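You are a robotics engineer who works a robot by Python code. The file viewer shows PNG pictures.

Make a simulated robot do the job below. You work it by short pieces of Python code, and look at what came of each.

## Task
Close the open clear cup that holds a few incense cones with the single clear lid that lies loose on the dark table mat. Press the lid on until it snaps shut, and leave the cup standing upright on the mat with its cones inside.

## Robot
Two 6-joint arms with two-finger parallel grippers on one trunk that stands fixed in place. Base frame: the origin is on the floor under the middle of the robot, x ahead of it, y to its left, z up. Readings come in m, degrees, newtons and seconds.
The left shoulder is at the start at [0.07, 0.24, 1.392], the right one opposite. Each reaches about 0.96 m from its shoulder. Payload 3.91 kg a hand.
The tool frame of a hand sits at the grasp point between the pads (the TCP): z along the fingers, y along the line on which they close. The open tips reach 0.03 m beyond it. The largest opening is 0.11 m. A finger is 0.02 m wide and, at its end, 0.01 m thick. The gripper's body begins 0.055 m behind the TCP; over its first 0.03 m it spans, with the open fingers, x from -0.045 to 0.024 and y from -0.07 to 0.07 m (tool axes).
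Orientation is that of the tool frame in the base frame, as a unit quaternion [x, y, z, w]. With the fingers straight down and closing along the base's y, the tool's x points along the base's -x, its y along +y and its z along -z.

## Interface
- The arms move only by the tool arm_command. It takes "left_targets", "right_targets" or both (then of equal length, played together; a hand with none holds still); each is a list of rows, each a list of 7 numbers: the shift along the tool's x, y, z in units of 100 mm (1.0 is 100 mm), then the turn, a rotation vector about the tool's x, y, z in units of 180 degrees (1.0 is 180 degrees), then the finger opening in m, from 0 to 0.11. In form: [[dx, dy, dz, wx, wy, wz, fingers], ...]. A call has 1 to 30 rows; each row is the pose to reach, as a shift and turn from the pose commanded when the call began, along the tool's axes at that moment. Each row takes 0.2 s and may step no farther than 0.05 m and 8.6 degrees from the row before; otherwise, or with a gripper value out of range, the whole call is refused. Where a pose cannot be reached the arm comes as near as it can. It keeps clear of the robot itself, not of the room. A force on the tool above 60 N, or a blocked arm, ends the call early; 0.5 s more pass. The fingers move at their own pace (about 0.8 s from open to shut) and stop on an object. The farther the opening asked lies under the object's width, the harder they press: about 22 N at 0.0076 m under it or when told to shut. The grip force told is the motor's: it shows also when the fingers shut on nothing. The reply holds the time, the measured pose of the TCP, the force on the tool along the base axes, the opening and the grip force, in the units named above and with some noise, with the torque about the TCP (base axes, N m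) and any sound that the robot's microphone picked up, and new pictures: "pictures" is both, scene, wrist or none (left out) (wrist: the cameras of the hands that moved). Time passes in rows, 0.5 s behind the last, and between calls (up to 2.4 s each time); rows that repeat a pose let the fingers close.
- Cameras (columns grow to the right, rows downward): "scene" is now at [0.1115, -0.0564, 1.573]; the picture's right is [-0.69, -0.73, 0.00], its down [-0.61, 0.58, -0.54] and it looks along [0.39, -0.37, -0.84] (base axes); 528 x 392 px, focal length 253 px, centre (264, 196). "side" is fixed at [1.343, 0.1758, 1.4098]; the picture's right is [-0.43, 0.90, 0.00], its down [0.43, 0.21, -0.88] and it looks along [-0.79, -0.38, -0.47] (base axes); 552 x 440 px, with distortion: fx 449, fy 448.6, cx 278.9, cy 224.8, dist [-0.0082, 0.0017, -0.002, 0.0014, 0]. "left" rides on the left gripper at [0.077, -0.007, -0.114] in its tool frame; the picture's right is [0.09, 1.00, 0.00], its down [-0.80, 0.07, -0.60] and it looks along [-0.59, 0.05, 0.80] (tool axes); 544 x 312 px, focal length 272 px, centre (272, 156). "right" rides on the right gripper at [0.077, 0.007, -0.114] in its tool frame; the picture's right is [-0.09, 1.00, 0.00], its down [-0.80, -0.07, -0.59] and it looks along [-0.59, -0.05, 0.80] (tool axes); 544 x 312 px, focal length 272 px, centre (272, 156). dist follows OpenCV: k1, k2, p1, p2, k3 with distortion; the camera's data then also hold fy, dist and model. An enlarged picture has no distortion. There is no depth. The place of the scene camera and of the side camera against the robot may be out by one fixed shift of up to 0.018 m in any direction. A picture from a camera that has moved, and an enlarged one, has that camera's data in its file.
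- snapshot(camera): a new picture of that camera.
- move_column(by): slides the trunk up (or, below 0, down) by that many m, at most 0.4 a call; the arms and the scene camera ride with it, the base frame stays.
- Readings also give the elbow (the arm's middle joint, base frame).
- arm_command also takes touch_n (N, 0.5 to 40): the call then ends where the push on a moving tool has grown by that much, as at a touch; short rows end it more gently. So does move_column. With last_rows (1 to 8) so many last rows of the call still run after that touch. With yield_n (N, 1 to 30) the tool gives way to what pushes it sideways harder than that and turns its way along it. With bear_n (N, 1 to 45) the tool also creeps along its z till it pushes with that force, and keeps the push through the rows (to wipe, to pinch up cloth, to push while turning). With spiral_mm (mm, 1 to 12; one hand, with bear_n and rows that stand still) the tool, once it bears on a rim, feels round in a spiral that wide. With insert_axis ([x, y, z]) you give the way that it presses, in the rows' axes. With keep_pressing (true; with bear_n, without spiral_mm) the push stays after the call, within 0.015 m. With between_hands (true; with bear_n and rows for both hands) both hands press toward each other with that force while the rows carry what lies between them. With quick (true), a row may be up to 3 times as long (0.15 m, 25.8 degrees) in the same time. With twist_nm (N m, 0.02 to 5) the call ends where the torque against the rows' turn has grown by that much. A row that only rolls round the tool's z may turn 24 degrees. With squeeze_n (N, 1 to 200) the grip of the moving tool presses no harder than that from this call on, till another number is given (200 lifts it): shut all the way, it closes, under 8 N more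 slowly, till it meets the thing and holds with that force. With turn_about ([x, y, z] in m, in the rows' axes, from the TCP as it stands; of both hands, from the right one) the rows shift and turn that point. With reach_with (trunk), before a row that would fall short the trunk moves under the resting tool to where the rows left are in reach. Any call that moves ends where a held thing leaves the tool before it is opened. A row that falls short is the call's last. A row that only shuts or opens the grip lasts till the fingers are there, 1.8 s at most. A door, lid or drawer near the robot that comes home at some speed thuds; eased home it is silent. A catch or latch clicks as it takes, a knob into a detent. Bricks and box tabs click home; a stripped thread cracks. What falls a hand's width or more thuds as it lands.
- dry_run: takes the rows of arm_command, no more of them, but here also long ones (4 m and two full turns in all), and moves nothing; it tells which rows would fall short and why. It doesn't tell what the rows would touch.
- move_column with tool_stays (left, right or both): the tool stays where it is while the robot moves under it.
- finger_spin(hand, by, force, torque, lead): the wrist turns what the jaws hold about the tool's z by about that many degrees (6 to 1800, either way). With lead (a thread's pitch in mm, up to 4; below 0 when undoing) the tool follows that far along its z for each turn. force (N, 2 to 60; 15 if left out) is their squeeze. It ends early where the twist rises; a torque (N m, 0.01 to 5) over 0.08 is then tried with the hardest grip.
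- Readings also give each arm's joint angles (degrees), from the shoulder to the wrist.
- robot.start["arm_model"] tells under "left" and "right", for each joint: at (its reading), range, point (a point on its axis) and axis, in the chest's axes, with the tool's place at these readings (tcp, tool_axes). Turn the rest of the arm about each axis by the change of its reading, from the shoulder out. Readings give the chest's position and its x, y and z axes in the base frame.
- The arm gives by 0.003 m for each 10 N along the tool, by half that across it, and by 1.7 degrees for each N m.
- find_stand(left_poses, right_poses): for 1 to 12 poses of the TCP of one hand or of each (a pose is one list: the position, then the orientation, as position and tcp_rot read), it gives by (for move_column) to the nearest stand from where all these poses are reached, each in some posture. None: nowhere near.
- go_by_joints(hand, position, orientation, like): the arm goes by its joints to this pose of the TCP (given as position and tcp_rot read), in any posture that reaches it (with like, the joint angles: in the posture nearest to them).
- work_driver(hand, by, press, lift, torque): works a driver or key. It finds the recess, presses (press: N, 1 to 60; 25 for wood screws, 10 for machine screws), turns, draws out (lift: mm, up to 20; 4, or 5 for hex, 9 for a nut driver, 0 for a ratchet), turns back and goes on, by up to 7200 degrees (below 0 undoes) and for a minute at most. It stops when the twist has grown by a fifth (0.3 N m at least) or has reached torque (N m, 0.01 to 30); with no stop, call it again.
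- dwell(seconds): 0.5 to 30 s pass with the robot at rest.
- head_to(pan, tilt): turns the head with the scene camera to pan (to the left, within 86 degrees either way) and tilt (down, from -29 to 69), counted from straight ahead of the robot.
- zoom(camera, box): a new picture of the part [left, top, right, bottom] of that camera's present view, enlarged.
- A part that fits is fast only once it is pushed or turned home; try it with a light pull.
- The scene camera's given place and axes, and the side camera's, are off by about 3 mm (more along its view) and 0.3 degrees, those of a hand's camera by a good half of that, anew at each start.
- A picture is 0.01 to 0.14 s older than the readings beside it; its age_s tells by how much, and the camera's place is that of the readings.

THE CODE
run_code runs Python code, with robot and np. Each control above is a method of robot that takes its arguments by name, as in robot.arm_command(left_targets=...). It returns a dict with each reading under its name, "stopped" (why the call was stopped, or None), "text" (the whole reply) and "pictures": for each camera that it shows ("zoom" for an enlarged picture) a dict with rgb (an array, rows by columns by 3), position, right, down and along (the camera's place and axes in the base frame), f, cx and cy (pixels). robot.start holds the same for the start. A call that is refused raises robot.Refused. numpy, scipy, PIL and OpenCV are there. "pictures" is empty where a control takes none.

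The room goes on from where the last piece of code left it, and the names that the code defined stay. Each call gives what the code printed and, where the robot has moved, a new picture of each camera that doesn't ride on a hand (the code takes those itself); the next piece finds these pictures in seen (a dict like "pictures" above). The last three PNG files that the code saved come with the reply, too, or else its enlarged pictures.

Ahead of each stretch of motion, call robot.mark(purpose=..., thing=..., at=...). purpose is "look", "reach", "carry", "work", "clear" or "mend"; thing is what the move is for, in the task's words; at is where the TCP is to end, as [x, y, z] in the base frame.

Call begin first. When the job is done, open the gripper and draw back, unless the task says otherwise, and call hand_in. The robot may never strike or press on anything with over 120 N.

Request:
begin()

```text
The code runs in /workdir/runs/start0.
time: 0.0
left_position: [0.7239, 0.2394, 0.9848]
left_tcp_rot: [-0.001, 1.0, 0.001, -0.001]
left_contact_force: [0.2, -0.6, -0.6]
left_ft_torque: [0.0, -0.01, -0.03]
left_finger_gap: 0.1101
left_gripper_force: 0.1
left_joint angles: [43.6, 0.0, 0.0, 60.5, 0.0, -104.0, 0.0]
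left_elbow: [0.3657, 0.2381, 1.1107]
right_position: [0.2802, -0.4149, 0.9855]
right_tcp_rot: [0.0, 1.0, 0.0, -0.001]
right_contact_force: [-0.2, -0.1, -0.2]
right_ft_torque: [0.01, -0.01, 0.0]
right_finger_gap: 0.1101
right_gripper_force: 0.2
right_joint angles: [-39.3, 78.7, 0.0, 133.3, 54.3, -69.0, 46.0]
right_elbow: [0.0372, -0.6417, 1.316]
trunk travel left (down, up): [-0.887, 0.053]
chest position: [0.0045, -0.0014, 1.391]
chest axes: [[1.0, 0.0002, -0.0025], [-0.0002, 1.0, 0.0013], [0.0025, -0.0013, 1.0]]
head pan, tilt: [-43.4, 57.5]
at 0 s; pictures: scene, side
```

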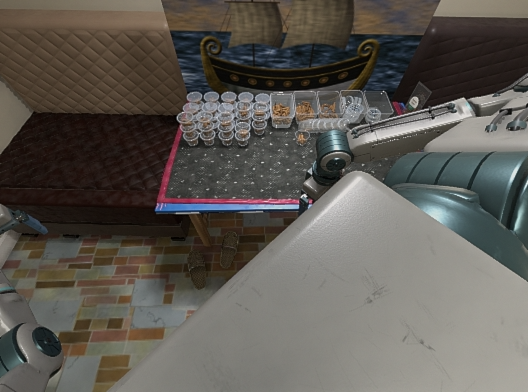

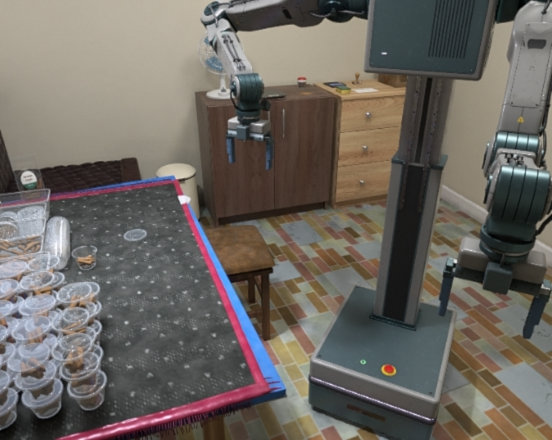

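```python
from PIL import Image
print(robot.start.keys())
for k,p in robot.start['pictures'].items():
    print(k,{a:b for a,b in p.items() if a!='rgb'})
print(robot.start['arm_model'])
z1=robot.zoom(camera='side',box=[50,200,170,296])
z2=robot.zoom(camera='scene',box=[270,100,370,175])
print(z1['text'])
print({a:b for a,b in z1['pictures']['zoom'].items() if a!='rgb'}, z1['pictures']['zoom']['rgb'].shape)
s=robot.snapshot(camera='right')
Image.fromarray(z1['pictures']['zoom']['rgb']).save('a.png')
Image.fromarray(z2['pictures']['zoom']['rgb']).save('b.png')
Image.fromarray(s['pictures']['right']['rgb']).save('c.png')
print({a:b for a,b in s['pictures']['right'].items() if a!='rgb'})
```

```text
dict_keys(['stopped', 'text', 'time', 'left_position', 'left_tcp_rot', 'left_contact_force', 'left_ft_torque', 'left_finger_gap', 'left_gripper_force', 'left_joint angles', 'left_elbow', 'right_position', 'right_tcp_rot', 'right_contact_force', 'right_ft_torque', 'right_finger_gap', 'right_gripper_force', 'right_joint angles', 'right_elbow', 'trunk travel left (down, up)', 'chest position', 'chest axes', 'head pan, tilt', 'pictures', 'arm_model'])
scene {'position': array([ 0.1115, -0.0564,  1.573 ]), 'right': array([-0.6873, -0.7263,  0.0008]), 'down': array([-0.6137,  0.5802, -0.5355]), 'along': array([ 0.3885, -0.3685, -0.8445]), 'f': 252.9, 'cx': 264.0, 'cy': 196.0, 'age_s': 0.015}
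right {'position': array([ 0.2029, -0.4081,  1.1007]), 'right': array([0.0876, 0.9962, 0.0021]), 'down': array([ 0.802 , -0.0717,  0.5929]), 'along': array([ 0.5909, -0.0502, -0.8053]), 'f': 272.5, 'cx': 272.0, 'cy': 156.0, 'age_s': 0.021}
left {'position': array([0.6474, 0.2339, 1.0982]), 'right': array([-0.0861,  0.9963,  0.0016]), 'down': array([0.8017, 0.0683, 0.5937]), 'along': array([ 0.5914,  0.0524, -0.8046]), 'f': 272.5, 'cx': 272.0, 'cy': 156.0, 'age_s': 0.043}
side {'position': array([1.343 , 0.1758, 1.4098]), 'right': array([-0.4331,  0.9013,  0.    ]), 'down': array([ 0.4278,  0.2056, -0.8802]), 'along': array([-0.7934, -0.3812, -0.4746]), 'f': 449.0, 'cx': 278.9, 'cy': 224.8, 'fy': 448.6, 'dist': array([-0.0082,  0.0017, -0.002 ,  0.0014,  0.    ]), 'model': 'radial', 'age_s': 0.045}
{'left': {'at': [43.62, 0.04, 0.0, 60.46, 0.05, -103.98, -0.01], 'range': [[-66.0, 170.0], [-23.0, 147.0], [0.0, 0.0], [2.0, 144.0], [-164.0, 164.0], [-115.0, 115.0], [-172.0, 172.0]], 'point': [[0.0665, 0.1676, 0.0006], [0.0665, 0.2418, 0.0005], [0.1515, 0.2418, -0.0883], [0.3645, 0.2417, -0.2817], [0.4811, 0.2418, -0.2728], [0.7184, 0.242, -0.2127], [0.7186, 0.2419, -0.2677]], 'axis': [[0.0, -1.0, 0.0013], [0.7222, 0.0009, 0.6917], [0.0, 0.0, 0.0], [0.0005, -1.0, 0.0008], [-0.9694, -0.0007, -0.2457], [0.0003, -1.0, 0.0016], [-0.0042, 0.0016, 1.0]], 'slides': [False, False, False, False, False, False, False], 'tcp': [0.7192, 0.2417, -0.4027], 'tool_axes': [[-1.0, -0.0001, -0.0042], [-0.0001, 1.0, -0.0016], [0.0042, -0.0016, -1.0]]}, 'right': {'at': [-39.32, 78.67, 0.0, 133.27, 54.26, -69.03, 46.02], 'range': [[-66.0, 170.0], [-23.0, 147.0], [0.0, 0.0], [2.0, 144.0], [-164.0, 164.0], [-115.0, 115.0], [-172.0, 172.0]], 'point': [[0.0665, -0.164, 0.0011], [0.0665, -0.2382, 0.0012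], [0.0512, -0.3588, -0.0174], [0.0311, -0.6403, -0.0734], [0.1147, -0.5772, -0.1253], [0.2737, -0.4128, -0.2126], [0.2739, -0.4129, -0.2676]], 'axis': [[0.0, -1.0, 0.0013], [-0.7752, 0.0008, 0.6317], [0.0, 0.0, 0.0], [0.6194, -0.1955, 0.7603], [0.6496, 0.6716, -0.3565], [0.7197, -0.6943, 0.0034], [0.0035, -0.0012, -1.0]], 'slides': [False, False, False, False, False, False, False], 'tcp': [0.2744, -0.413, -0.4026], 'tool_axes': [[-1.0, -0.0002, -0.0035], [-0.0002, 1.0, -0.0012], [0.0035, -0.0012, -1.0]]}}
4.56 times; it has an f, cx and cy of its own
{'position': array([1.343 , 0.1758, 1.4098]), 'right': array([-0.4331,  0.9013,  0.    ]), 'down': array([ 0.4278,  0.2056, -0.8802]), 'along': array([-0.7934, -0.3812, -0.4746]), 'f': 2047.5, 'cx': 1048.9, 'cy': 114.1, 'age_s': 0.045} (443, 552, 3)
{'position': array([ 0.2029, -0.4081,  1.1007]), 'right': array([0.0876, 0.9962, 0.0021]), 'down': array([ 0.802 , -0.0717,  0.5929]), 'along': array([ 0.5909, -0.0502, -0.8053]), 'f': 272.5, 'cx': 272.0, 'cy': 156.0, 'age_s': 0.021}
at 0 s; pictures: a.png, b.png, c.png
```

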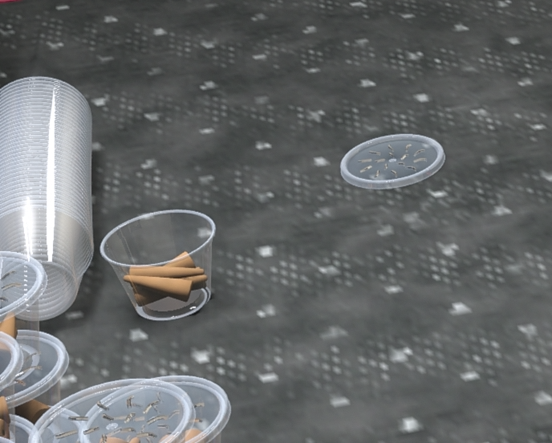

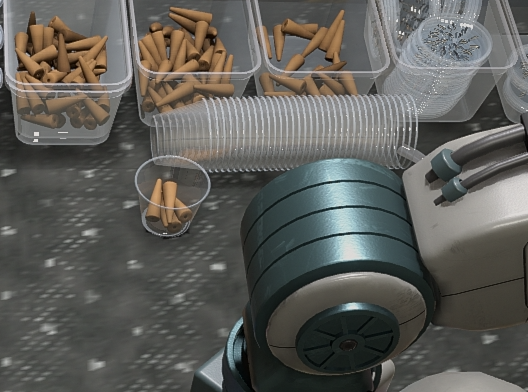

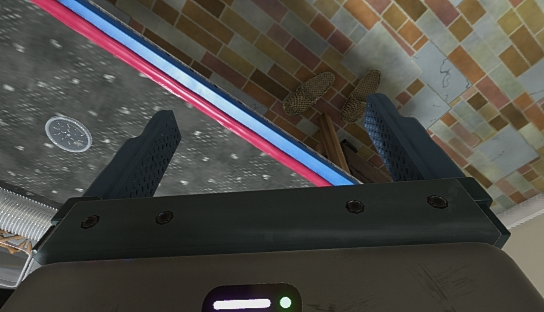

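```python
import cv2
from scipy.spatial.transform import Rotation as Rot
from scipy.optimize import least_squares
def ray(p,u,v):
    d=p['along']+p['right']*(u-p['cx'])/p['f']+p['down']*(v-p['cy'])/p.get('fy',p['f'])
    return np.array(p['position']),d/np.linalg.norm(d)
def proj(p,X):
    X=np.atleast_2d(X)-p['position']
    z=X@p['along']
    return np.c_[p['cx']+p['f']*(X@p['right'])/z,p['cy']+p.get('fy',p['f'])*(X@p['down'])/z]
def tri(rs):
    A=np.zeros((3,3));b=np.zeros(3)
    for o,d in rs:
        M=np.eye(3)-np.outer(d,d);A+=M;b+=M@o
    X=np.linalg.solve(A,b)
    return X,[np.linalg.norm(np.cross(X-o,d)) for o,d in rs]
def onz(p,u,v,z):
    o,d=ray(p,u,v);return o+d*(z-o[2])/d[2]
def zm(cam,box,name=None):
    p=robot.zoom(camera=cam,box=box)['pictures']['zoom']
    if name: Image.fromarray(p['rgb']).save(name)
    return p
P1=z1['pictures']['zoom'];P2=z2['pictures']['zoom'];PR=s['pictures']['right']
print('cup rim',tri([ray(P1,158,238),ray(P2,174,181)]))
print('cup base',tri([ray(P1,173,301),ray(P2,167,221)]))
print('lid',tri([ray(P1,393,160),ray(PR,68,134)]))
A1=zm('side',[65,237,105,277],'a.png')
A2=zm('side',[115,219,155,251],'b.png')
A3=zm('right',[28,108,108,158],'c.png')
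for p in (A1,A2,A3): print(p['f'],p['cx'],p['cy'],p['rgb'].shape)
```

```text
cup rim (array([ 0.61425739, -0.77953158,  0.74427933]), [np.float64(0.002383490594226148), np.float64(0.002383490594226179)])
cup base (array([ 0.61376362, -0.77931038,  0.69703456]), [np.float64(0.003466900512626224), np.float64(0.0034669005126259237)])
lid (array([ 0.4183185 , -0.7777584 ,  0.70109329]), [np.float64(0.00017091751654568766), np.float64(0.0001709175165459318)])
4941.6 2417.7 -136.3 (443, 552, 3)
6159.1 2254.0 79.7 (443, 552, 3)
1700.7 1545.0 299.5 (312, 544, 3)
at 0 s; pictures: a.png, b.png, c.png
```

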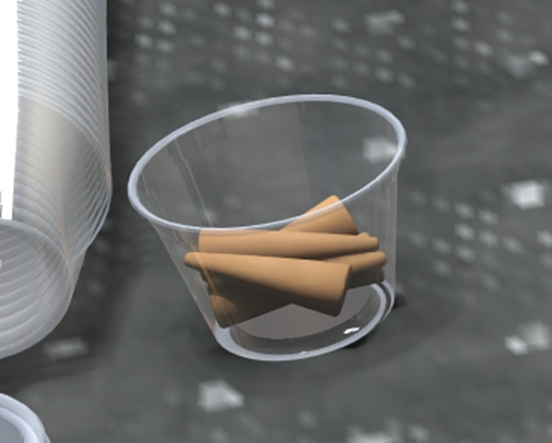

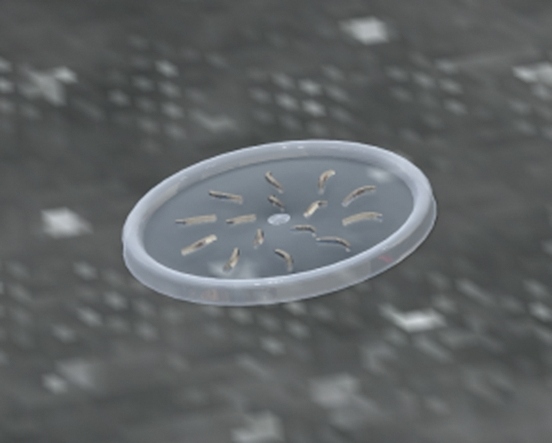

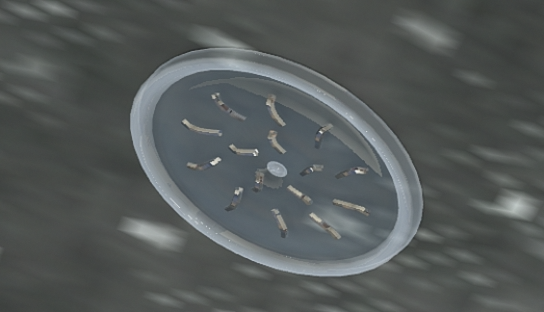

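```python
def Rtool(yaw,lean=0):
    # yaw: heading (deg) of tool -x ; lean: fingers point outward along the heading
    R0=Rot.from_quat([0,1,0,0])
    return Rot.from_euler('z',yaw,degrees=True)*Rot.from_euler('y',-lean,degrees=True)*R0
print(Rtool(-45,15).as_matrix())
for lean in (0,5,10,15,20,30):
    q=list(Rtool(-45,lean).as_quat())
    poses=[[0.418,-0.778,0.728]+q,[0.614,-0.779,0.768]+q,[0.614,-0.779,0.82]+q]
    try:
        r=robot.find_stand(right_poses=poses);print(lean,r['text'])
    except Exception as e: print(lean,e)
L=robot.start['pictures']['left']
Image.fromarray(L['rgb']).save('a.png')
zm('side',[205,100,295,180],'b.png')
zm('scene',[140,60,440,260],'c.png');
```

```text
[[-0.6830127   0.70710678  0.1830127 ]
 [ 0.6830127   0.70710678 -0.1830127 ]
 [-0.25881905  0.         -0.96592583]]
0 by: None
5 by: None
10 by: None
15 by: None
20 by: None
30 by: -0.2
at 0 s; pictures: scene, side, a.png, b.png, c.png
```

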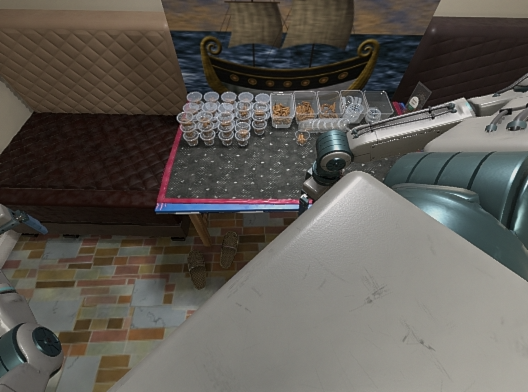

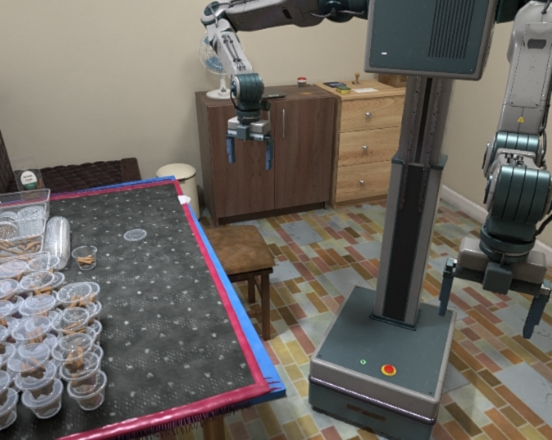

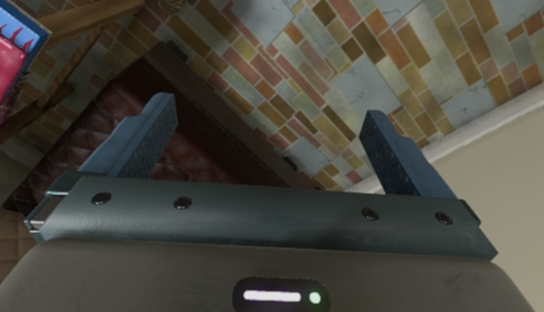

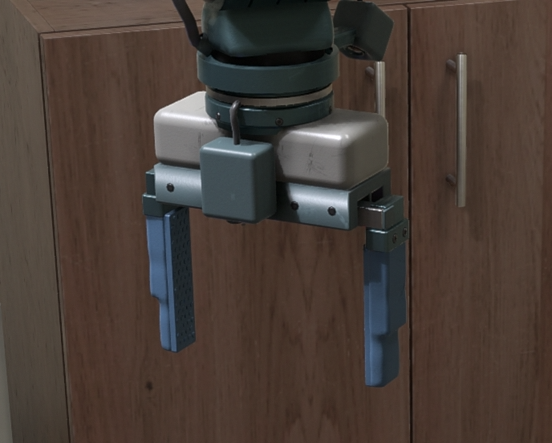

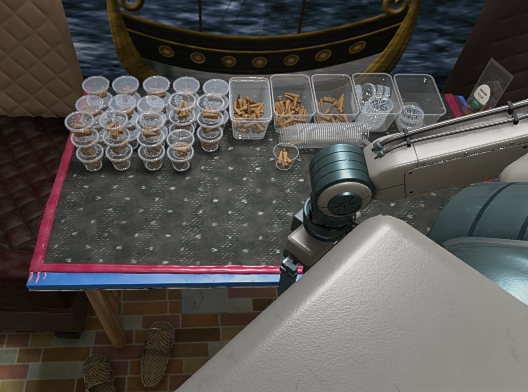

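```python
M=robot.start['arm_model']['right']
at=np.array(M['at']);pts=np.array(M['point']);axs=np.array(M['axis']);rng=np.array(M['range'])
TA=np.array(M['tool_axes']).T
def fk(q,allp=False):
    R=np.eye(3);t=np.zeros(3);P=[]
    for i in range(7):
        P.append(R@pts[i]+t)
        if i==2: continue
        Ri=Rot.from_rotvec(axs[i]/np.linalg.norm(axs[i])*np.radians(q[i]-at[i])).as_matrix()
        ti=pts[i]-Ri@pts[i]
        t=R@ti+t;R=R@Ri
    p=R@np.array(M['tcp'])+t
    return (p,R@TA,P) if allp else (p,R@TA)
idx=[0,1,3,4,5,6]
def ik(p,R,chest,q0=None):
    q0=at.copy() if q0 is None else np.array(q0,float)
    def f(x):
        q=np.zeros(7);q[idx]=x
        pp,RR=fk(q)
        return np.r_[(pp+chest-p)*1000,Rot.from_matrix(RR@R.T).as_rotvec()*200]
    r=least_squares(f,np.clip(q0[idx],rng[idx,0]+.01,rng[idx,1]-.01),bounds=(rng[idx,0],rng[idx,1]))
    q=np.zeros(7);q[idx]=r.x
    return q,np.linalg.norm(r.fun)
ch0=np.array(robot.start['chest position'])
np.set_printoptions(precision=4,suppress=True,linewidth=160)
for lean in (0,5,10,15,20,30):
  for by in (-0.2,-0.3,-0.35,-0.4,-0.45):
    out=[]
    for p in ([0.418,-0.778,0.728],[0.614,-0.779,0.768],[0.614,-0.779,0.80]):
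        q,e=ik(np.array(p),Rtool(-45,lean).as_matrix(),ch0+[0,0,by]);out.append((np.round(q[idx]).tolist(),round(e,1)))
    print(lean,by,out)
for lean in (0,5,10,15,20,25):
    q=list(Rtool(-45,lean).as_quat())
    print(lean,[robot.find_stand(right_poses=[p+q])['text'] for p in ([0.418,-0.778,0.728],[0.614,-0.779,0.768],[0.614,-0.779,0.80])])
```

```text
0 -0.2 [([7.0, 60.0, 57.0, 60.0, -80.0, 16.0], np.float64(0.0)), ([62.0, 42.0, 6.0, 19.0, -72.0, 1.0], np.float64(21.9)), ([65.0, 43.0, 6.0, 17.0, -75.0, 1.0], np.float64(15.2))]
0 -0.3 [([1.0, 72.0, 67.0, 73.0, -84.0, 23.0], np.float64(0.0)), ([72.0, 44.0, 6.0, 12.0, -82.0, 1.0], np.float64(4.4)), ([75.0, 44.0, 6.0, 10.0, -85.0, 1.0], np.float64(0.8))]
0 -0.35 [([-3.0, 79.0, 71.0, 80.0, -84.0, 26.0], np.float64(0.0)), ([73.0, 45.0, 12.0, 12.0, -90.0, 1.0], np.float64(0.0)), ([73.0, 45.0, 18.0, 12.0, -95.0, 2.0], np.float64(0.0))]
0 -0.4 [([-12.0, 90.0, 72.0, 94.0, -79.0, 27.0], np.float64(1.4)), ([74.0, 45.0, 19.0, 12.0, -97.0, 2.0], np.float64(0.0)), ([76.0, 46.0, 20.0, 10.0, -100.0, 2.0], np.float64(0.0))]
0 -0.45 [([-4.0, 90.0, 72.0, 91.0, -87.0, 27.0], np.float64(6.1)), ([78.0, 46.0, 20.0, 8.0, -102.0, 2.0], np.float64(0.0)), ([83.0, 45.0, 18.0, 5.0, -103.0, 1.0], np.float64(0.0))]
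5 -0.2 [([1.0, 62.0, 62.0, 62.0, -74.0, 20.0], np.float64(0.0)), ([62.0, 42.0, 6.0, 19.0, -68.0, 1.0], np.float64(10.4)), ([65.0, 43.0, 6.0, 17.0, -72.0, 1.0], np.float64(3.6))]
5 -0.3 [([-8.0, 76.0, 72.0, 77.0, -74.0, 27.0], np.float64(0.0)), ([59.0, 45.0, 25.0, 21.0, -87.0, 5.0], np.float64(0.0)), ([60.0, 46.0, 29.0, 21.0, -92.0, 6.0], np.float64(0.0))]
5 -0.35 [([-21.0, 90.0, 74.0, 93.0, -66.0, 29.0], np.float64(2.3)), ([61.0, 46.0, 30.0, 20.0, -94.0, 6.0], np.float64(0.0)), ([63.0, 47.0, 32.0, 20.0, -97.0, 6.0], np.float64(0.0))]
5 -0.4 [([-13.0, 90.0, 73.0, 91.0, -76.0, 29.0], np.float64(12.2)), ([64.0, 47.0, 33.0, 19.0, -99.0, 6.0], np.float64(0.0)), ([67.0, 47.0, 34.0, 17.0, -102.0, 5.0], np.float64(0.0))]
5 -0.45 [([-4.0, 90.0, 73.0, 89.0, -85.0, 28.0], np.float64(17.1)), ([69.0, 47.0, 34.0, 15.0, -103.0, 5.0], np.float64(0.0)), ([73.0, 47.0, 33.0, 13.0, -106.0, 4.0], np.float64(0.0))]
10 -0.2 [([-4.0, 63.0, 66.0, 63.0, -67.0, 24.0], np.float64(0.0)), ([57.0, 42.0, 12.0, 21.0, -68.0, 3.0], np.float64(0.0)), ([52.0, 44.0, 25.0, 24.0, -76.0, 6.0], np.float64(0.0))]
10 -0.3 [([-19.0, 83.0, 76.0, 83.0, -61.0, 32.0], np.float64(0.0)), ([51.0, 46.0, 36.0, 25.0, -87.0, 9.0], np.float64(0.0)), ([53.0, 47.0, 39.0, 25.0, -90.0, 9.0], np.float64(0.0))]
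10 -0.35 [([-21.0, 90.0, 75.0, 90.0, -63.0, 32.0], np.float64(12.4)), ([54.0, 48.0, 40.0, 25.0, -92.0, 9.0], np.float64(0.0)), ([56.0, 48.0, 41.0, 24.0, -96.0, 9.0], np.float64(0.0))]
10 -0.4 [([-13.0, 90.0, 75.0, 89.0, -73.0, 31.0], np.float64(22.7)), ([57.0, 48.0, 42.0, 23.0, -98.0, 9.0], np.float64(0.0)), ([61.0, 49.0, 42.0, 21.0, -101.0, 8.0], np.float64(0.0))]
10 -0.45 [([-4.0, 90.0, 74.0, 87.0, -83.0, 30.0], np.float64(27.9)), ([63.0, 49.0, 42.0, 20.0, -102.0, 8.0], np.float64(0.0)), ([67.0, 48.0, 42.0, 18.0, -105.0, 7.0], np.float64(0.0))]
15 -0.2 [([-9.0, 65.0, 70.0, 62.0, -60.0, 29.0], np.float64(0.0)), ([46.0, 43.0, 29.0, 26.0, -70.0, 8.0], np.float64(0.0)), ([45.0, 45.0, 35.0, 27.0, -75.0, 10.0], np.float64(0.0))]
15 -0.3 [([-30.0, 90.0, 78.0, 87.0, -49.0, 37.0], np.float64(5.7)), ([46.0, 48.0, 44.0, 28.0, -84.0, 12.0], np.float64(0.0)), ([47.0, 48.0, 46.0, 28.0, -88.0, 13.0], np.float64(0.0))]
15 -0.35 [([-22.0, 90.0, 77.0, 86.0, -60.0, 35.0], np.float64(22.2)), ([48.0, 49.0, 47.0, 28.0, -90.0, 13.0], np.float64(0.0)), ([50.0, 50.0, 49.0, 27.0, -93.0, 12.0], np.float64(0.0))]
15 -0.4 [([-13.0, 90.0, 76.0, 85.0, -71.0, 33.0], np.float64(33.0)), ([52.0, 50.0, 49.0, 27.0, -95.0, 12.0], np.float64(0.0)), ([55.0, 50.0, 50.0, 25.0, -98.0, 11.0], np.float64(0.0))]
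15 -0.45 [([-5.0, 90.0, 76.0, 84.0, -80.0, 32.0], np.float64(38.5)), ([57.0, 50.0, 50.0, 24.0, -100.0, 11.0], np.float64(0.0)), ([61.0, 50.0, 49.0, 22.0, -103.0, 10.0], np.float64(0.0))]
20 -0.2 [([-13.0, 67.0, 73.0, 60.0, -54.0, 34.0], np.float64(0.0)), ([40.0, 44.0, 37.0, 28.0, -68.0, 12.0], np.float64(0.0)), ([39.0, 46.0, 43.0, 29.0, -72.0, 14.0], np.float64(0.0))]
20 -0.3 [([-31.0, 90.0, 79.0, 81.0, -46.0, 42.0], np.float64(13.8)), ([40.0, 49.0, 50.0, 30.0, -81.0, 16.0], np.float64(0.0)), ([42.0, 50.0, 52.0, 30.0, -84.0, 16.0], np.float64(0.0))]
20 -0.35 [([-23.0, 90.0, 79.0, 82.0, -57.0, 39.0], np.float64(31.4)), ([43.0, 50.0, 53.0, 30.0, -86.0, 16.0], np.float64(0.0)), ([46.0, 51.0, 54.0, 30.0, -90.0, 16.0], np.float64(0.0))]
20 -0.4 [([-14.0, 90.0, 78.0, 81.0, -68.0, 37.0], np.float64(42.9)), ([47.0, 51.0, 55.0, 29.0, -92.0, 15.0], np.float64(0.0)), ([50.0, 52.0, 55.0, 28.0, -95.0, 15.0], np.float64(0.0))]
20 -0.45 [([-5.0, 90.0, 77.0, 80.0, -78.0, 35.0], np.float64(48.8)), ([52.0, 52.0, 56.0, 27.0, -97.0, 14.0], np.float64(0.0)), ([56.0, 51.0, 55.0, 25.0, -100.0, 13.0], np.float64(0.0))]
30 -0.2 [([-21.0, 69.0, 78.0, 50.0, -42.0, 47.0], np.float64(0.0)), ([31.0, 45.0, 48.0, 28.0, -60.0, 19.0], np.float64(0.0)), ([30.0, 47.0, 53.0, 29.0, -64.0, 21.0], np.float64(0.0))]
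30 -0.3 [([-34.0, 90.0, 83.0, 64.0, -39.0, 59.0], np.float64(27.0)), ([32.0, 51.0, 59.0, 31.0, -72.0, 22.0], np.float64(0.0)), ([33.0, 52.0, 62.0, 32.0, -76.0, 22.0], np.float64(0.0))]
30 -0.35 [([-25.0, 90.0, 83.0, 68.0, -51.0, 52.0], np.float64(47.3)), ([34.0, 53.0, 63.0, 32.0, -78.0, 22.0], np.float64(0.0)), ([37.0, 54.0, 64.0, 32.0, -81.0, 22.0], np.float64(0.0))]
30 -0.4 [([-16.0, 90.0, 82.0, 71.0, -63.0, 47.0], np.float64(60.8)), ([38.0, 54.0, 65.0, 32.0, -83.0, 22.0], np.float64(0.0)), ([41.0, 55.0, 65.0, 31.0, -87.0, 21.0], np.float64(0.0))]
30 -0.45 [([-7.0, 90.0, 81.0, 72.0, -73.0, 42.0], np.float64(68.1)), ([43.0, 55.0, 65.0, 31.0, -89.0, 20.0], np.float64(0.0)), ([47.0, 55.0, 65.0, 29.0, -92.0, 19.0], np.float64(0.0))]
0 ['by: -0.3', 'by: None', 'by: None']
5 ['by: -0.3', 'by: None', 'by: None']
10 ['by: -0.3', 'by: None', 'by: None']
15 ['by: -0.2', 'by: -0.4', 'by: -0.4']
20 ['by: -0.2', 'by: -0.4', 'by: -0.4']
25 ['by: -0.2', 'by: -0.4', 'by: -0.4']
at 0 s; pictures: scene, side
```

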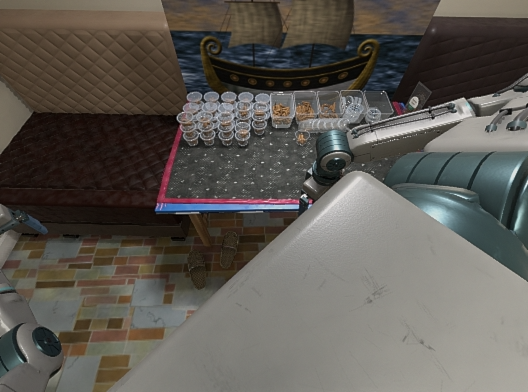

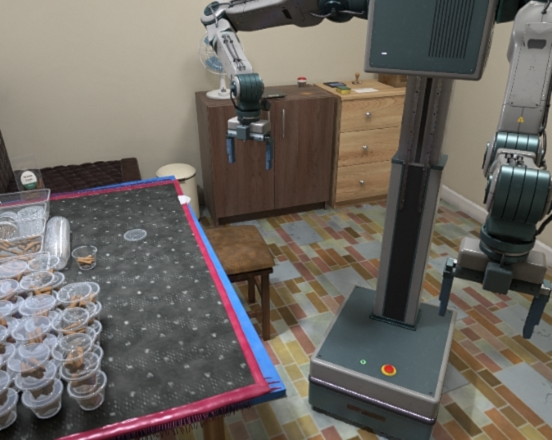

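```python
def rows_from(p0,R0,poses):
    rows=[]
    for p,R,g in poses:
        d=R0.inv().apply(np.array(p)-p0)*10
        w=(R0.inv()*R).as_rotvec()/np.pi
        rows.append([*map(float,d),*map(float,w),float(g)])
    return rows
p0=np.array(robot.start['right_position']);R0=Rot.from_quat(robot.start['right_tcp_rot'])
for lean,by in ((0,-0.35),(5,-0.3),(8,-0.27),(10,-0.25),(12,-0.25),(15,-0.23)):
    R=Rtool(-45,lean)
    ps=[([0.418,-0.778,0.80-by],R,.11),([0.418,-0.778,0.728-by],R,.11),([0.614,-0.779,0.80-by],R,.11),([0.614,-0.779,0.765-by],R,.11)]
    r=robot.dry_run(right_targets=rows_from(p0,R0,ps))
    print(lean,by,r['text'])
```

```text
0 -0.35 right hand would fall short: row 1, 2, 3, 4 (row 1: the arm can't take that pose from this posture; short by 0.415 m and 44.0 degrees; another posture of the arm reaches the last pose; with reach_with the robot looks for a place from which the rows are in reach)
5 -0.3 right hand would fall short: row 1, 2, 3, 4 (row 1: the arm can't take that pose from this posture; short by 0.398 m and 44.0 degrees; another posture of the arm reaches the last pose; with reach_with the robot looks for a place from which the rows are in reach)
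8 -0.27 right hand would fall short: row 1, 2, 3 (row 1: the arm can't take that pose from this posture; short by 0.39 m and 45.0 degrees; another posture of the arm reaches the last pose; with reach_with the robot looks for a place from which the rows are in reach)
10 -0.25 right hand would fall short: row 1, 2, 3 (row 1: the arm can't take that pose from this posture; short by 0.386 m and 45.0 degrees; another posture of the arm reaches the last pose; with reach_with the robot looks for a place from which the rows are in reach)
12 -0.25 right hand would fall short: row 1, 2, 3 (row 1: the arm can't take that pose from this posture; short by 0.386 m and 46.0 degrees; another posture of the arm reaches the last pose; with reach_with the robot looks for a place from which the rows are in reach)
15 -0.23 right hand would fall short: row 1, 2, 3 (row 1: the arm can't take that pose from this posture; short by 0.383 m and 46.0 degrees; another posture of the arm reaches the last pose; with reach_with the robot looks for a place from which the rows are in reach)
at 0 s; pictures: scene, side
```

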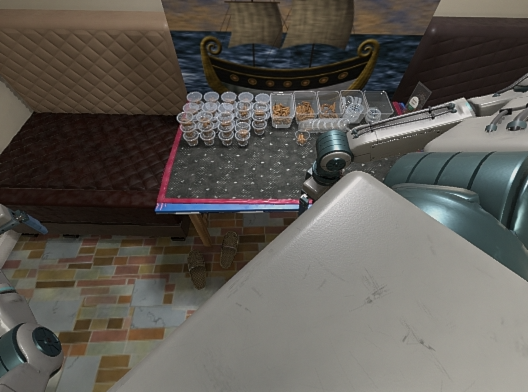

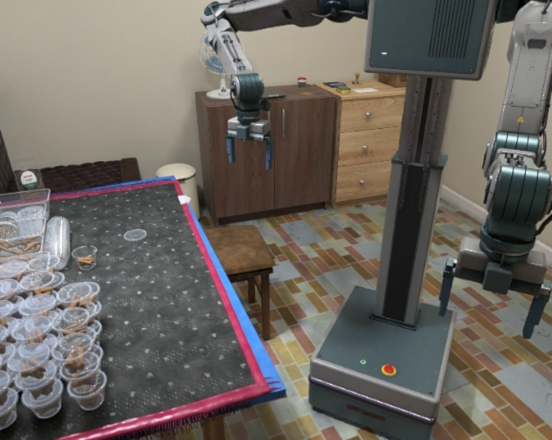

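```python
C=np.array([0.071,-0.65,1.392])
def arc_path(p0,R0,p1,R1,n,g0,g1,ease=True):
    w0=p0-R0.apply([0,0,.19])-C;w1=np.array(p1)-R1.apply([0,0,.19])-C
    out=[]
    for i in range(1,n+1):
        t=i/n
        if ease: t=t*t*(3-2*t)*0.7+0.3*t
        w=w0*(1-t)+w1*t
        w*= (np.linalg.norm(w0)*(1-t)+np.linalg.norm(w1)*t+0.006*np.sin(np.pi*t))/np.linalg.norm(w)
        R=R0*Rot.from_rotvec((R0.inv()*R1).as_rotvec()*t)
        out.append((C+w+R.apply([0,0,.19]),R,g0+(g1-g0)*t))
    return out
for lean,by in ((5,-0.28),(8,-0.25),(8,-0.27),(10,-0.23),(10,-0.25),(12,-0.24),(15,-0.2)):
    R=Rtool(-45,lean)
    ps=arc_path(p0,R0,[0.418,-0.778,0.775-by],R,12,.11,.09)+[([0.418,-0.778,0.724-by],R,.11),([0.43,-0.778,0.77-by],R,.11),([0.5,-0.778,0.80-by],R,.11),([0.62,-0.785,0.80-by],R,.11),([0.62,-0.785,0.755-by],R,.11)]
    r=robot.dry_run(right_targets=rows_from(p0,R0,ps))
    print(lean,by,r['text'])
    print('   ',[np.round(ik(np.array(ps[i][0]),R.as_matrix(),ch0)[0][idx]).tolist() for i in (11,12,-1)])
S=robot.start['pictures']['scene']
print('table edge',onz(PR,90,0,.698),onz(PR,365,183,.698),onz(S,155,211,.698))
print('stack',onz(P2,255,168,.72),onz(P2,410,165,.72),onz(P2,155,160,.72))
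for uv in [(123,245),(436,208),(280,218)]: print('lid',onz(A2,*uv,.702))
for uv in [(130,112),(423,210),(277,169)]: print('lid',onz(A3,*uv,.702))
for uv in [(127,190),(407,137)]: print('cup',onz(A1,*uv,.744))
```

```text
5 -0.28 every row is in reach
    [[-13.0, 82.0, 73.0, 84.0, -71.0, 29.0], [-5.0, 72.0, 70.0, 73.0, -75.0, 26.0], [69.0, 44.0, 6.0, 15.0, -75.0, 1.0]]
8 -0.25 every row is in reach
    [[-13.0, 79.0, 74.0, 79.0, -68.0, 30.0], [-6.0, 69.0, 69.0, 69.0, -70.0, 26.0], [65.0, 43.0, 6.0, 17.0, -70.0, 1.0]]
8 -0.27 right hand would fall short: row 12 (row 12: the arm can't take that pose from this posture; short by 0.014 m and 2.0 degrees; another posture of the arm reaches the last pose; with reach_with the robot looks for a place from which the rows are in reach)
    [[-20.0, 86.0, 75.0, 87.0, -63.0, 31.0], [-8.0, 73.0, 71.0, 72.0, -70.0, 28.0], [61.0, 44.0, 15.0, 19.0, -76.0, 3.0]]
10 -0.23 every row is in reach
    [[-13.0, 76.0, 74.0, 75.0, -65.0, 30.0], [-6.0, 67.0, 69.0, 66.0, -67.0, 26.0], [63.0, 43.0, 6.0, 18.0, -66.0, 1.0]]
10 -0.25 every row is in reach
    [[-18.0, 82.0, 75.0, 81.0, -62.0, 32.0], [-9.0, 71.0, 71.0, 69.0, -67.0, 28.0], [58.0, 43.0, 17.0, 21.0, -73.0, 4.0]]
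12 -0.24 every row is in reach
    [[-20.0, 82.0, 76.0, 80.0, -59.0, 33.0], [-10.0, 70.0, 72.0, 68.0, -64.0, 29.0], [54.0, 43.0, 21.0, 23.0, -72.0, 5.0]]
15 -0.2 every row is in reach
    [[-15.0, 74.0, 75.0, 70.0, -59.0, 33.0], [-8.0, 65.0, 69.0, 62.0, -60.0, 28.0], [53.0, 42.0, 16.0, 23.0, -64.0, 4.0]]
table edge [ 0.2286 -0.6451  0.698 ] [ 0.581  -0.2555  0.698 ] [ 0.7586 -0.0774  0.698 ]
stack [ 0.5878 -0.8635  0.72  ] [ 0.4932 -0.9693  0.72  ] [ 0.6573 -0.805   0.72  ]
lid [ 0.4451 -0.8009  0.702 ]
lid [ 0.4001 -0.7474  0.702 ]
lid [ 0.4196 -0.777   0.702 ]
lid [ 0.3992 -0.8062  0.702 ]
lid [ 0.4365 -0.7429  0.702 ]
lid [ 0.42   -0.7764  0.702 ]
cup [ 0.6376 -0.8058  0.744 ]
cup [ 0.5878 -0.7614  0.744 ]
at 0 s; pictures: scene, side
```

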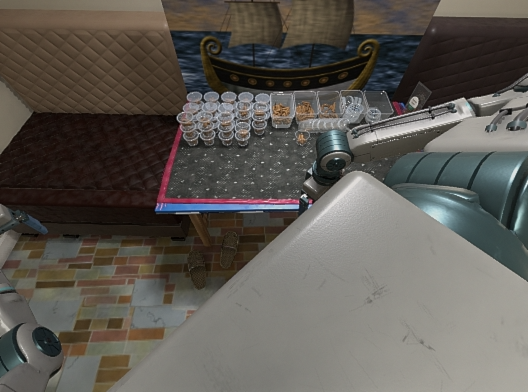

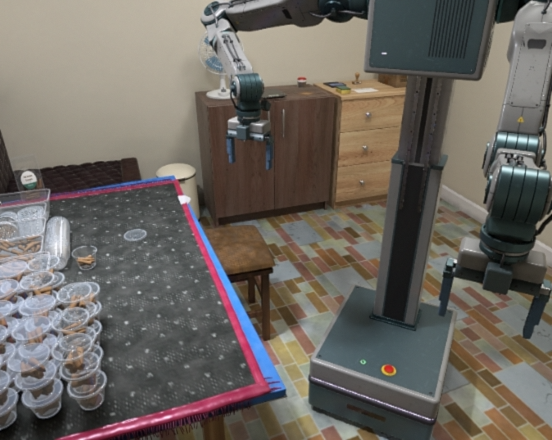

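```python
RG=Rtool(-45,12)
def show(r):
    for k in ('stopped','time','right_position','right_tcp_rot','right_contact_force','right_ft_torque','right_finger_gap','right_gripper_force','right_joint angles','chest position'):
        print(k,r.get(k))
def snap(cam='right',name=None):
    p=robot.snapshot(camera=cam)['pictures'][cam]
    if name: Image.fromarray(p['rgb']).save(name)
    return p
def zat(cam,X,half,name=None,base=None):
    b=base or snap(cam)
    u,v=proj(b,np.array(X))[0];H,W=b['rgb'].shape[:2]
    hv=half*H/W
    u=np.clip(u,half,W-half);v=np.clip(v,hv,H-hv)
    return zm(cam,[float(u-half),float(v-hv),float(u+half),float(v+hv)],name)
robot.mark(purpose='reach',thing='clear lid',at=[0.4176,-0.775,0.775])
p0=np.array([0.2802,-0.4149,0.9855]);R0=Rot.from_quat([0,1,0,0])
ps=arc_path(p0,R0,[0.4176,-0.775,1.015],RG,13,.11,.092)
r=robot.arm_command(right_targets=rows_from(p0,R0,ps),pictures='wrist');show(r)
H1=r['pictures']['right'];Image.fromarray(H1['rgb']).save('a.png')
H1lid=zat('right',[0.4196,-0.777,0.70],46,base=H1)
H1cup=zat('right',[0.614,-0.779,0.72],60,'b.png',base=H1)
r=robot.move_column(by=-0.24);show(r)
H2=snap('right','c.png')
```

```text
stopped None
time 3.4
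right_position [0.4176, -0.7791, 1.014]
right_tcp_rot [0.382, 0.918, -0.04, 0.096]
right_contact_force [-0.4, -0.4, -0.1]
right_ft_torque [0.0, -0.02, 0.0]
right_finger_gap 0.0918
right_gripper_force 0.0
right_joint angles [-25.2, 85.8, 0.0, 77.2, 84.2, -54.3, 34.9]
chest position [0.0044, -0.0024, 1.3908]
stopped None
time 7.0
right_position [0.4162, -0.7773, 0.7728]
right_tcp_rot [0.382, 0.918, -0.04, 0.096]
right_contact_force [-0.1, 0.0, 0.0]
right_ft_torque [-0.02, 0.02, 0.01]
right_finger_gap 0.0918
right_gripper_force 0.0
right_joint angles [-24.4, 85.3, 0.0, 77.2, 83.5, -55.0, 34.8]
chest position [0.002, -0.0019, 1.1519]
at 7 s; pictures: scene, side, a.png, b.png, c.png
```

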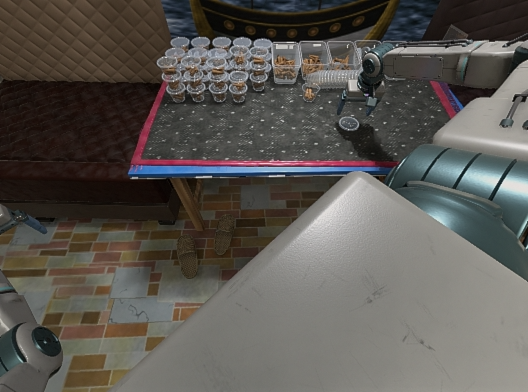

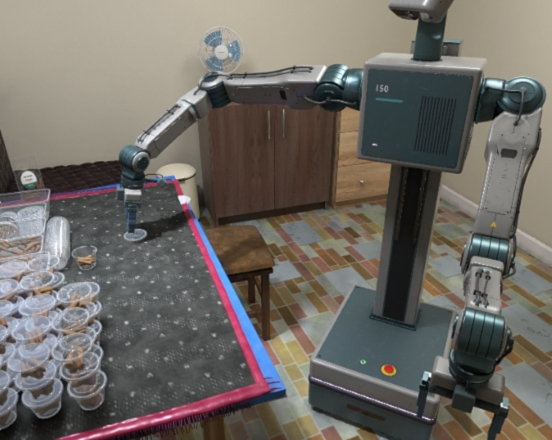

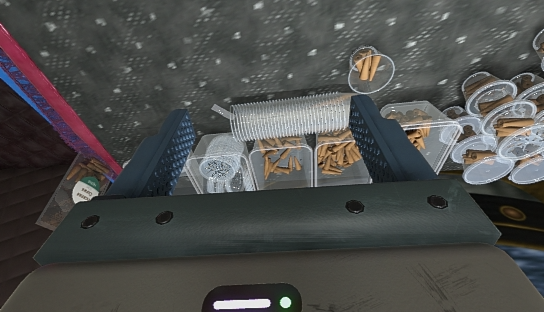

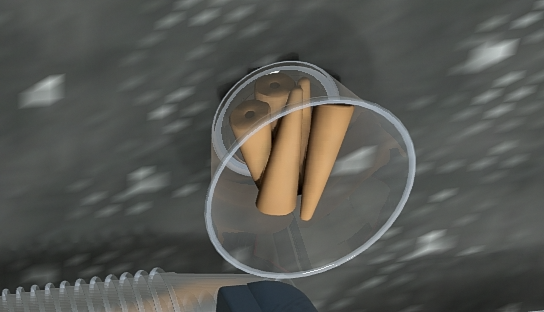

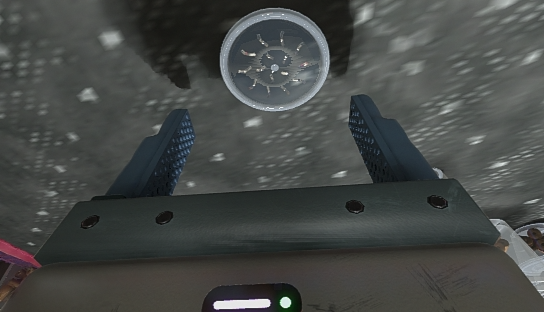

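```python
B1=zm('right',[170,0,380,120],'a.png')
B2=zat('scene',[0.4196,-0.777,0.72],30,'b.png')
B3=zat('side',[0.4196,-0.777,0.73],30,'c.png')
B4=zat('scene',[0.614,-0.779,0.72],22)
Image.fromarray(B4['rgb']).save('/tmp/B4.jpg')
for p in (B1,B2,B3): print({a:b for a,b in p.items() if a!='rgb'})
print(RG.as_quat())
```

```text
{'position': array([ 0.3527, -0.7009,  0.8692]), 'right': array([0.7655, 0.6432, 0.0181]), 'down': array([ 0.4165, -0.5168,  0.7479]), 'along': array([ 0.4903, -0.565 , -0.6635]), 'f': 706.0, 'cx': 264.2, 'cy': 404.1, 'age_s': 0.043}
{'position': array([ 0.1111, -0.0568,  1.3334]), 'right': array([-0.6875, -0.7262,  0.0005]), 'down': array([-0.6137,  0.5806, -0.5351]), 'along': array([ 0.3883, -0.3682, -0.8448]), 'f': 2222.4, 'cx': -500.7, 'cy': 883.3, 'age_s': 0.037}
{'position': array([1.343 , 0.1758, 1.4098]), 'right': array([-0.4331,  0.9013,  0.    ]), 'down': array([ 0.4278,  0.2056, -0.8802]), 'along': array([-0.7934, -0.3812, -0.4746]), 'f': 4108.9, 'cx': 1607.9, 'cy': 198.5, 'age_s': 0.034}
[ 0.3806  0.9188 -0.04    0.0966]
at 7 s; pictures: a.png, b.png, c.png
```

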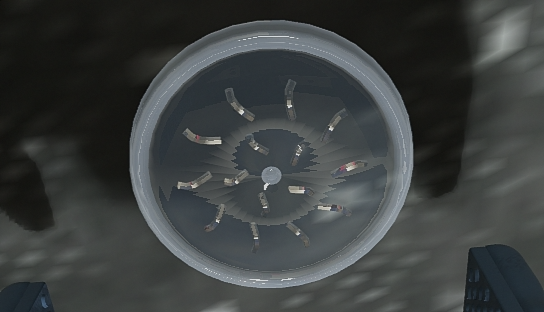

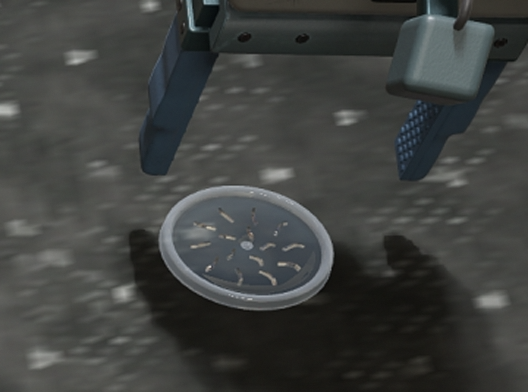

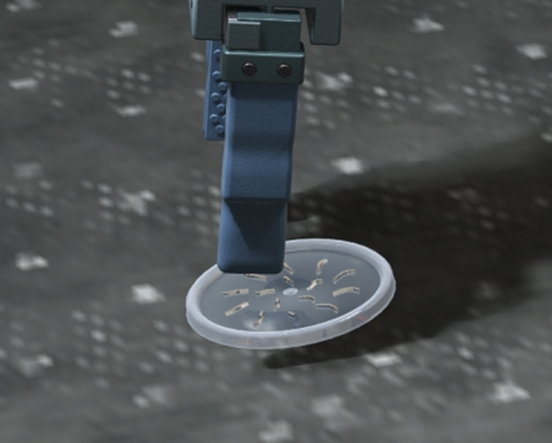

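```python
print('hand only',tri([ray(A3,277,169),ray(B1,271,175)]))
print('fixed only',tri([ray(B2,247,245),ray(B3,290.5,292)]))
print('all',tri([ray(A3,277,169),ray(B1,271,175),ray(B2,247,245),ray(B3,290.5,292)]))
def circ(c,rad,n=90,R=None):
    t=np.linspace(0,2*np.pi,n,endpoint=False)
    P=np.c_[rad*np.cos(t),rad*np.sin(t),0*t]
    if R is not None:P=R.apply(P)
    return P+np.array(c)
def fing(r):
    p=np.array(r['right_position']);R=Rot.from_quat(r['right_tcp_rot']);g=r['right_finger_gap']/2
    return [p+R.apply([[-.01,s*g,.03],[.01,s*g,.03],[.01,s*(g+.01),.03],[-.01,s*(g+.01),.03]]) for s in (1,-1)]
def over(p,curves,name,k=2):
    im=cv2.resize(np.ascontiguousarray(p['rgb']),None,fx=k,fy=k,interpolation=cv2.INTER_CUBIC)
    cols=[(255,0,0),(0,255,0),(255,255,0),(0,255,255),(255,0,255),(255,128,0)]
    for i,c in enumerate(curves):
        uv=proj(p,c)*k-0.5
        cv2.polylines(im,[np.round(uv*16).astype(np.int32)],True,cols[i%6],1,cv2.LINE_AA,4)
    Image.fromarray(im).save(name)
rh=r
X=tri([ray(A3,277,169),ray(B1,271,175),ray(B2,247,245),ray(B3,290.5,292)])[0]
cs=fing(r)+[circ(X+[0,0,.004],.0345),circ(X+[0,0,-.002],.0355)]
over(B1,cs,'a.png');over(B2,cs,'b.png');over(B3,cs,'c.png')
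```

```text
hand only (array([ 0.4166, -0.7702,  0.7087]), [np.float64(0.0002885397522799967), np.float64(0.0002885397522798642)])
fixed only (array([ 0.4184, -0.7766,  0.6987]), [np.float64(0.00261968268137167), np.float64(0.002619682681371622)])
all (array([ 0.4195, -0.7752,  0.7004]), [np.float64(0.002046675604211403), np.float64(0.0015851006286614424), np.float64(0.0035614760669655993), np.float64(0.002157679703363364)])
at 7 s; pictures: a.png, b.png, c.png
```

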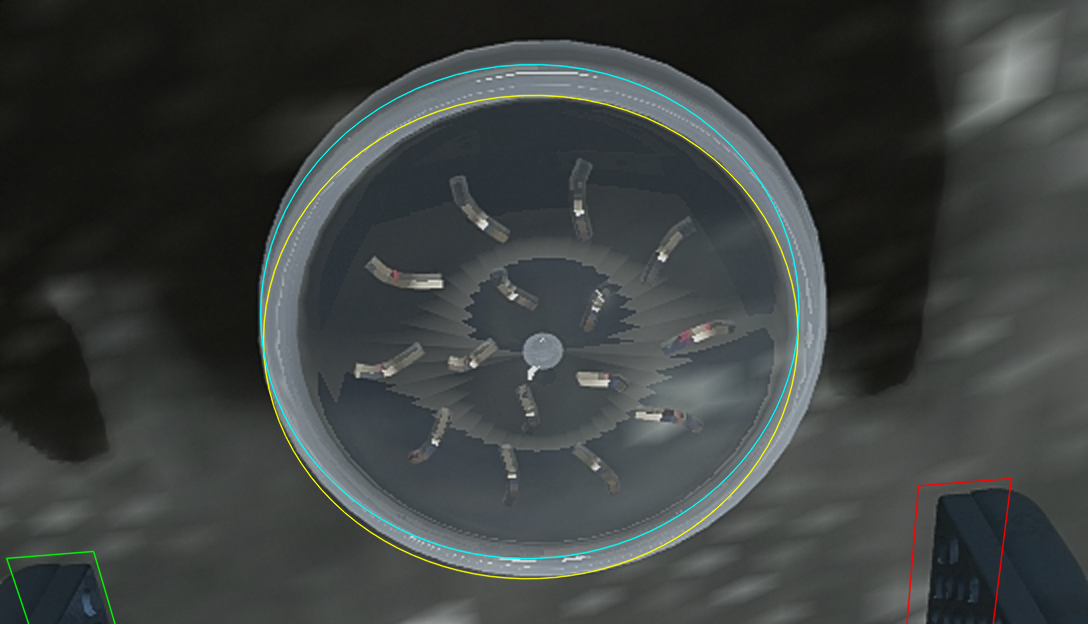

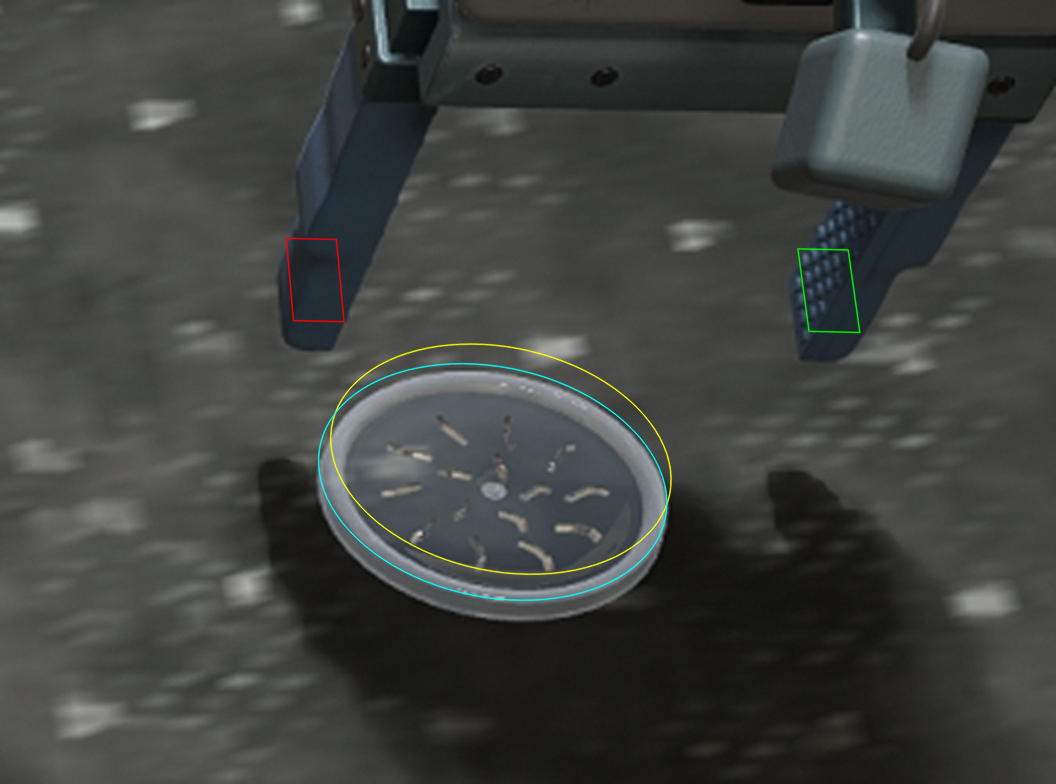

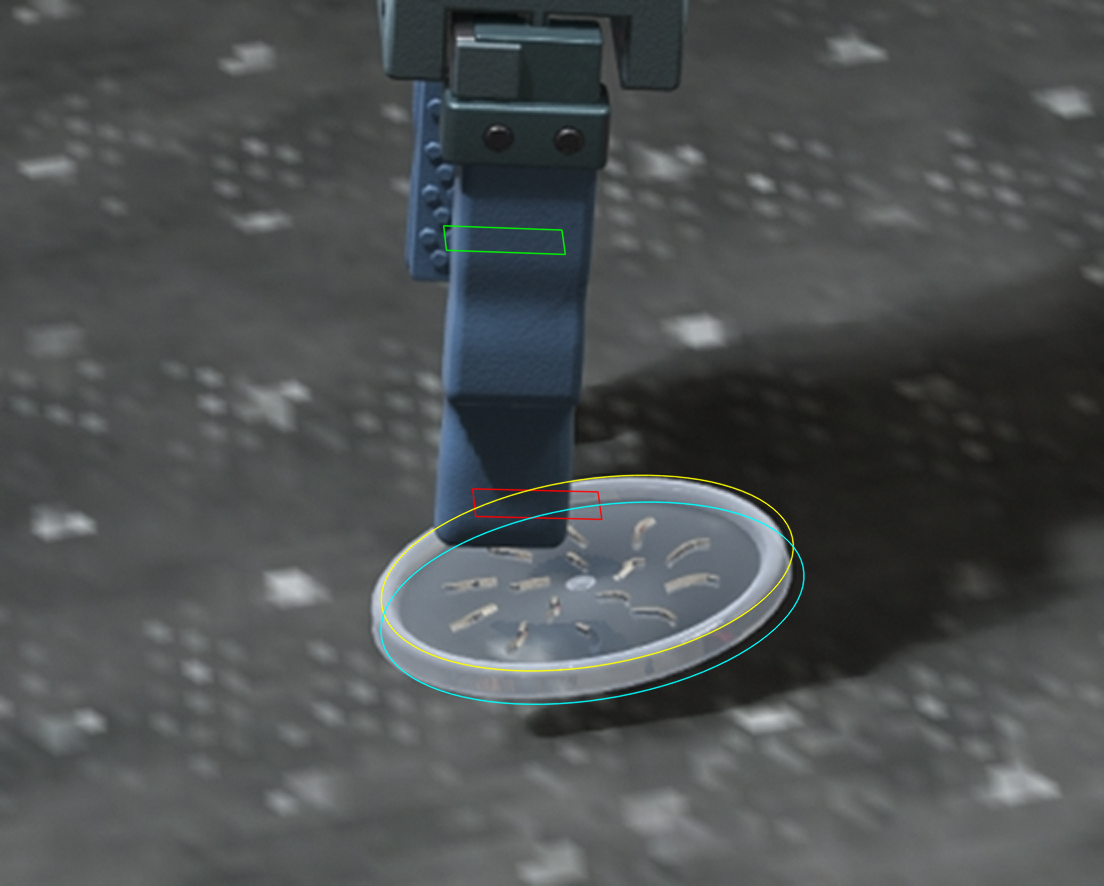

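```python
tip=np.array(r['right_position'])+Rot.from_quat(r['right_tcp_rot']).apply([0,0,.03])
def sh(p,du,dv,X):
    z=(X-p['position'])@p['along'];return -(p['right']*du+p['down']*dv)*z/p['f']
dside=sh(B3,-16.5,15.5,tip);dscene=sh(B2,-4.5,15.5,tip)
print(dside,dscene)
def cor(p,kind):
    q=dict(p)
    if kind=='side': q['position']=p['position']+dside
    elif kind=='scene': q['position']=p['position']+dscene
    else: q['position']=p['position']-0.0007*p['right']-0.0007*p['down']
    return q
rs=[ray(cor(A3,'h'),277,169),ray(cor(B1,'h'),271,175),ray(cor(B2,'scene'),247,245),ray(cor(B3,'side'),290.5,292)]
print('fixed',tri(rs[2:]));print('all',tri(rs));print('3',tri(rs[1:]))
LID=tri(rs[1:])[0]
print('cup rim',tri([ray(cor(P1,'side'),158,238),ray(cor(P2,'scene'),174,181),ray(cor(H1cup,'h'),310,188)]))
CUP=tri([ray(cor(P1,'side'),158,238),ray(cor(P2,'scene'),174,181),ray(cor(H1cup,'h'),310,188)])[0]
print('cup base',tri([ray(cor(P1,'side'),173,301),ray(cor(P2,'scene'),167,221),ray(cor(H1cup,'h'),277,120)]))
cs=fing(r)+[circ(LID+[0,0,.002],.0345),circ(LID+[0,0,-.004],.0355)]
over(cor(B1,'h'),cs,'a.png');over(cor(B2,'scene'),cs,'b.png');over(cor(B3,'side'),cs,'c.png')
```

```text
[-0.0047  0.004   0.0047] [ 0.0026 -0.0049  0.0033]
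fixed (array([ 0.417 , -0.771 ,  0.7078]), [np.float64(1.8265032777056633e-06), np.float64(1.826503277869947e-06)])
all (array([ 0.4166, -0.7711,  0.7076]), [np.float64(0.0006313483964604663), np.float64(0.0005642496177618357), np.float64(0.0005040874718926415), np.float64(0.00022977592415368095)])
3 (array([ 0.4168, -0.7709,  0.7076]), [np.float64(0.0005287300768274645), np.float64(0.00029004534317673774), np.float64(0.00026800765299697877)])
cup rim (array([ 0.6113, -0.7738,  0.753 ]), [np.float64(0.00108820693544167), np.float64(0.002145852105187838), np.float64(0.0024646190226076015)])
cup base (array([ 0.6115, -0.7738,  0.7066]), [np.float64(0.001003062150685166), np.float64(0.001326635932077099), np.float64(0.0014851042896927185)])
at 7 s; pictures: a.png, b.png, c.png
```

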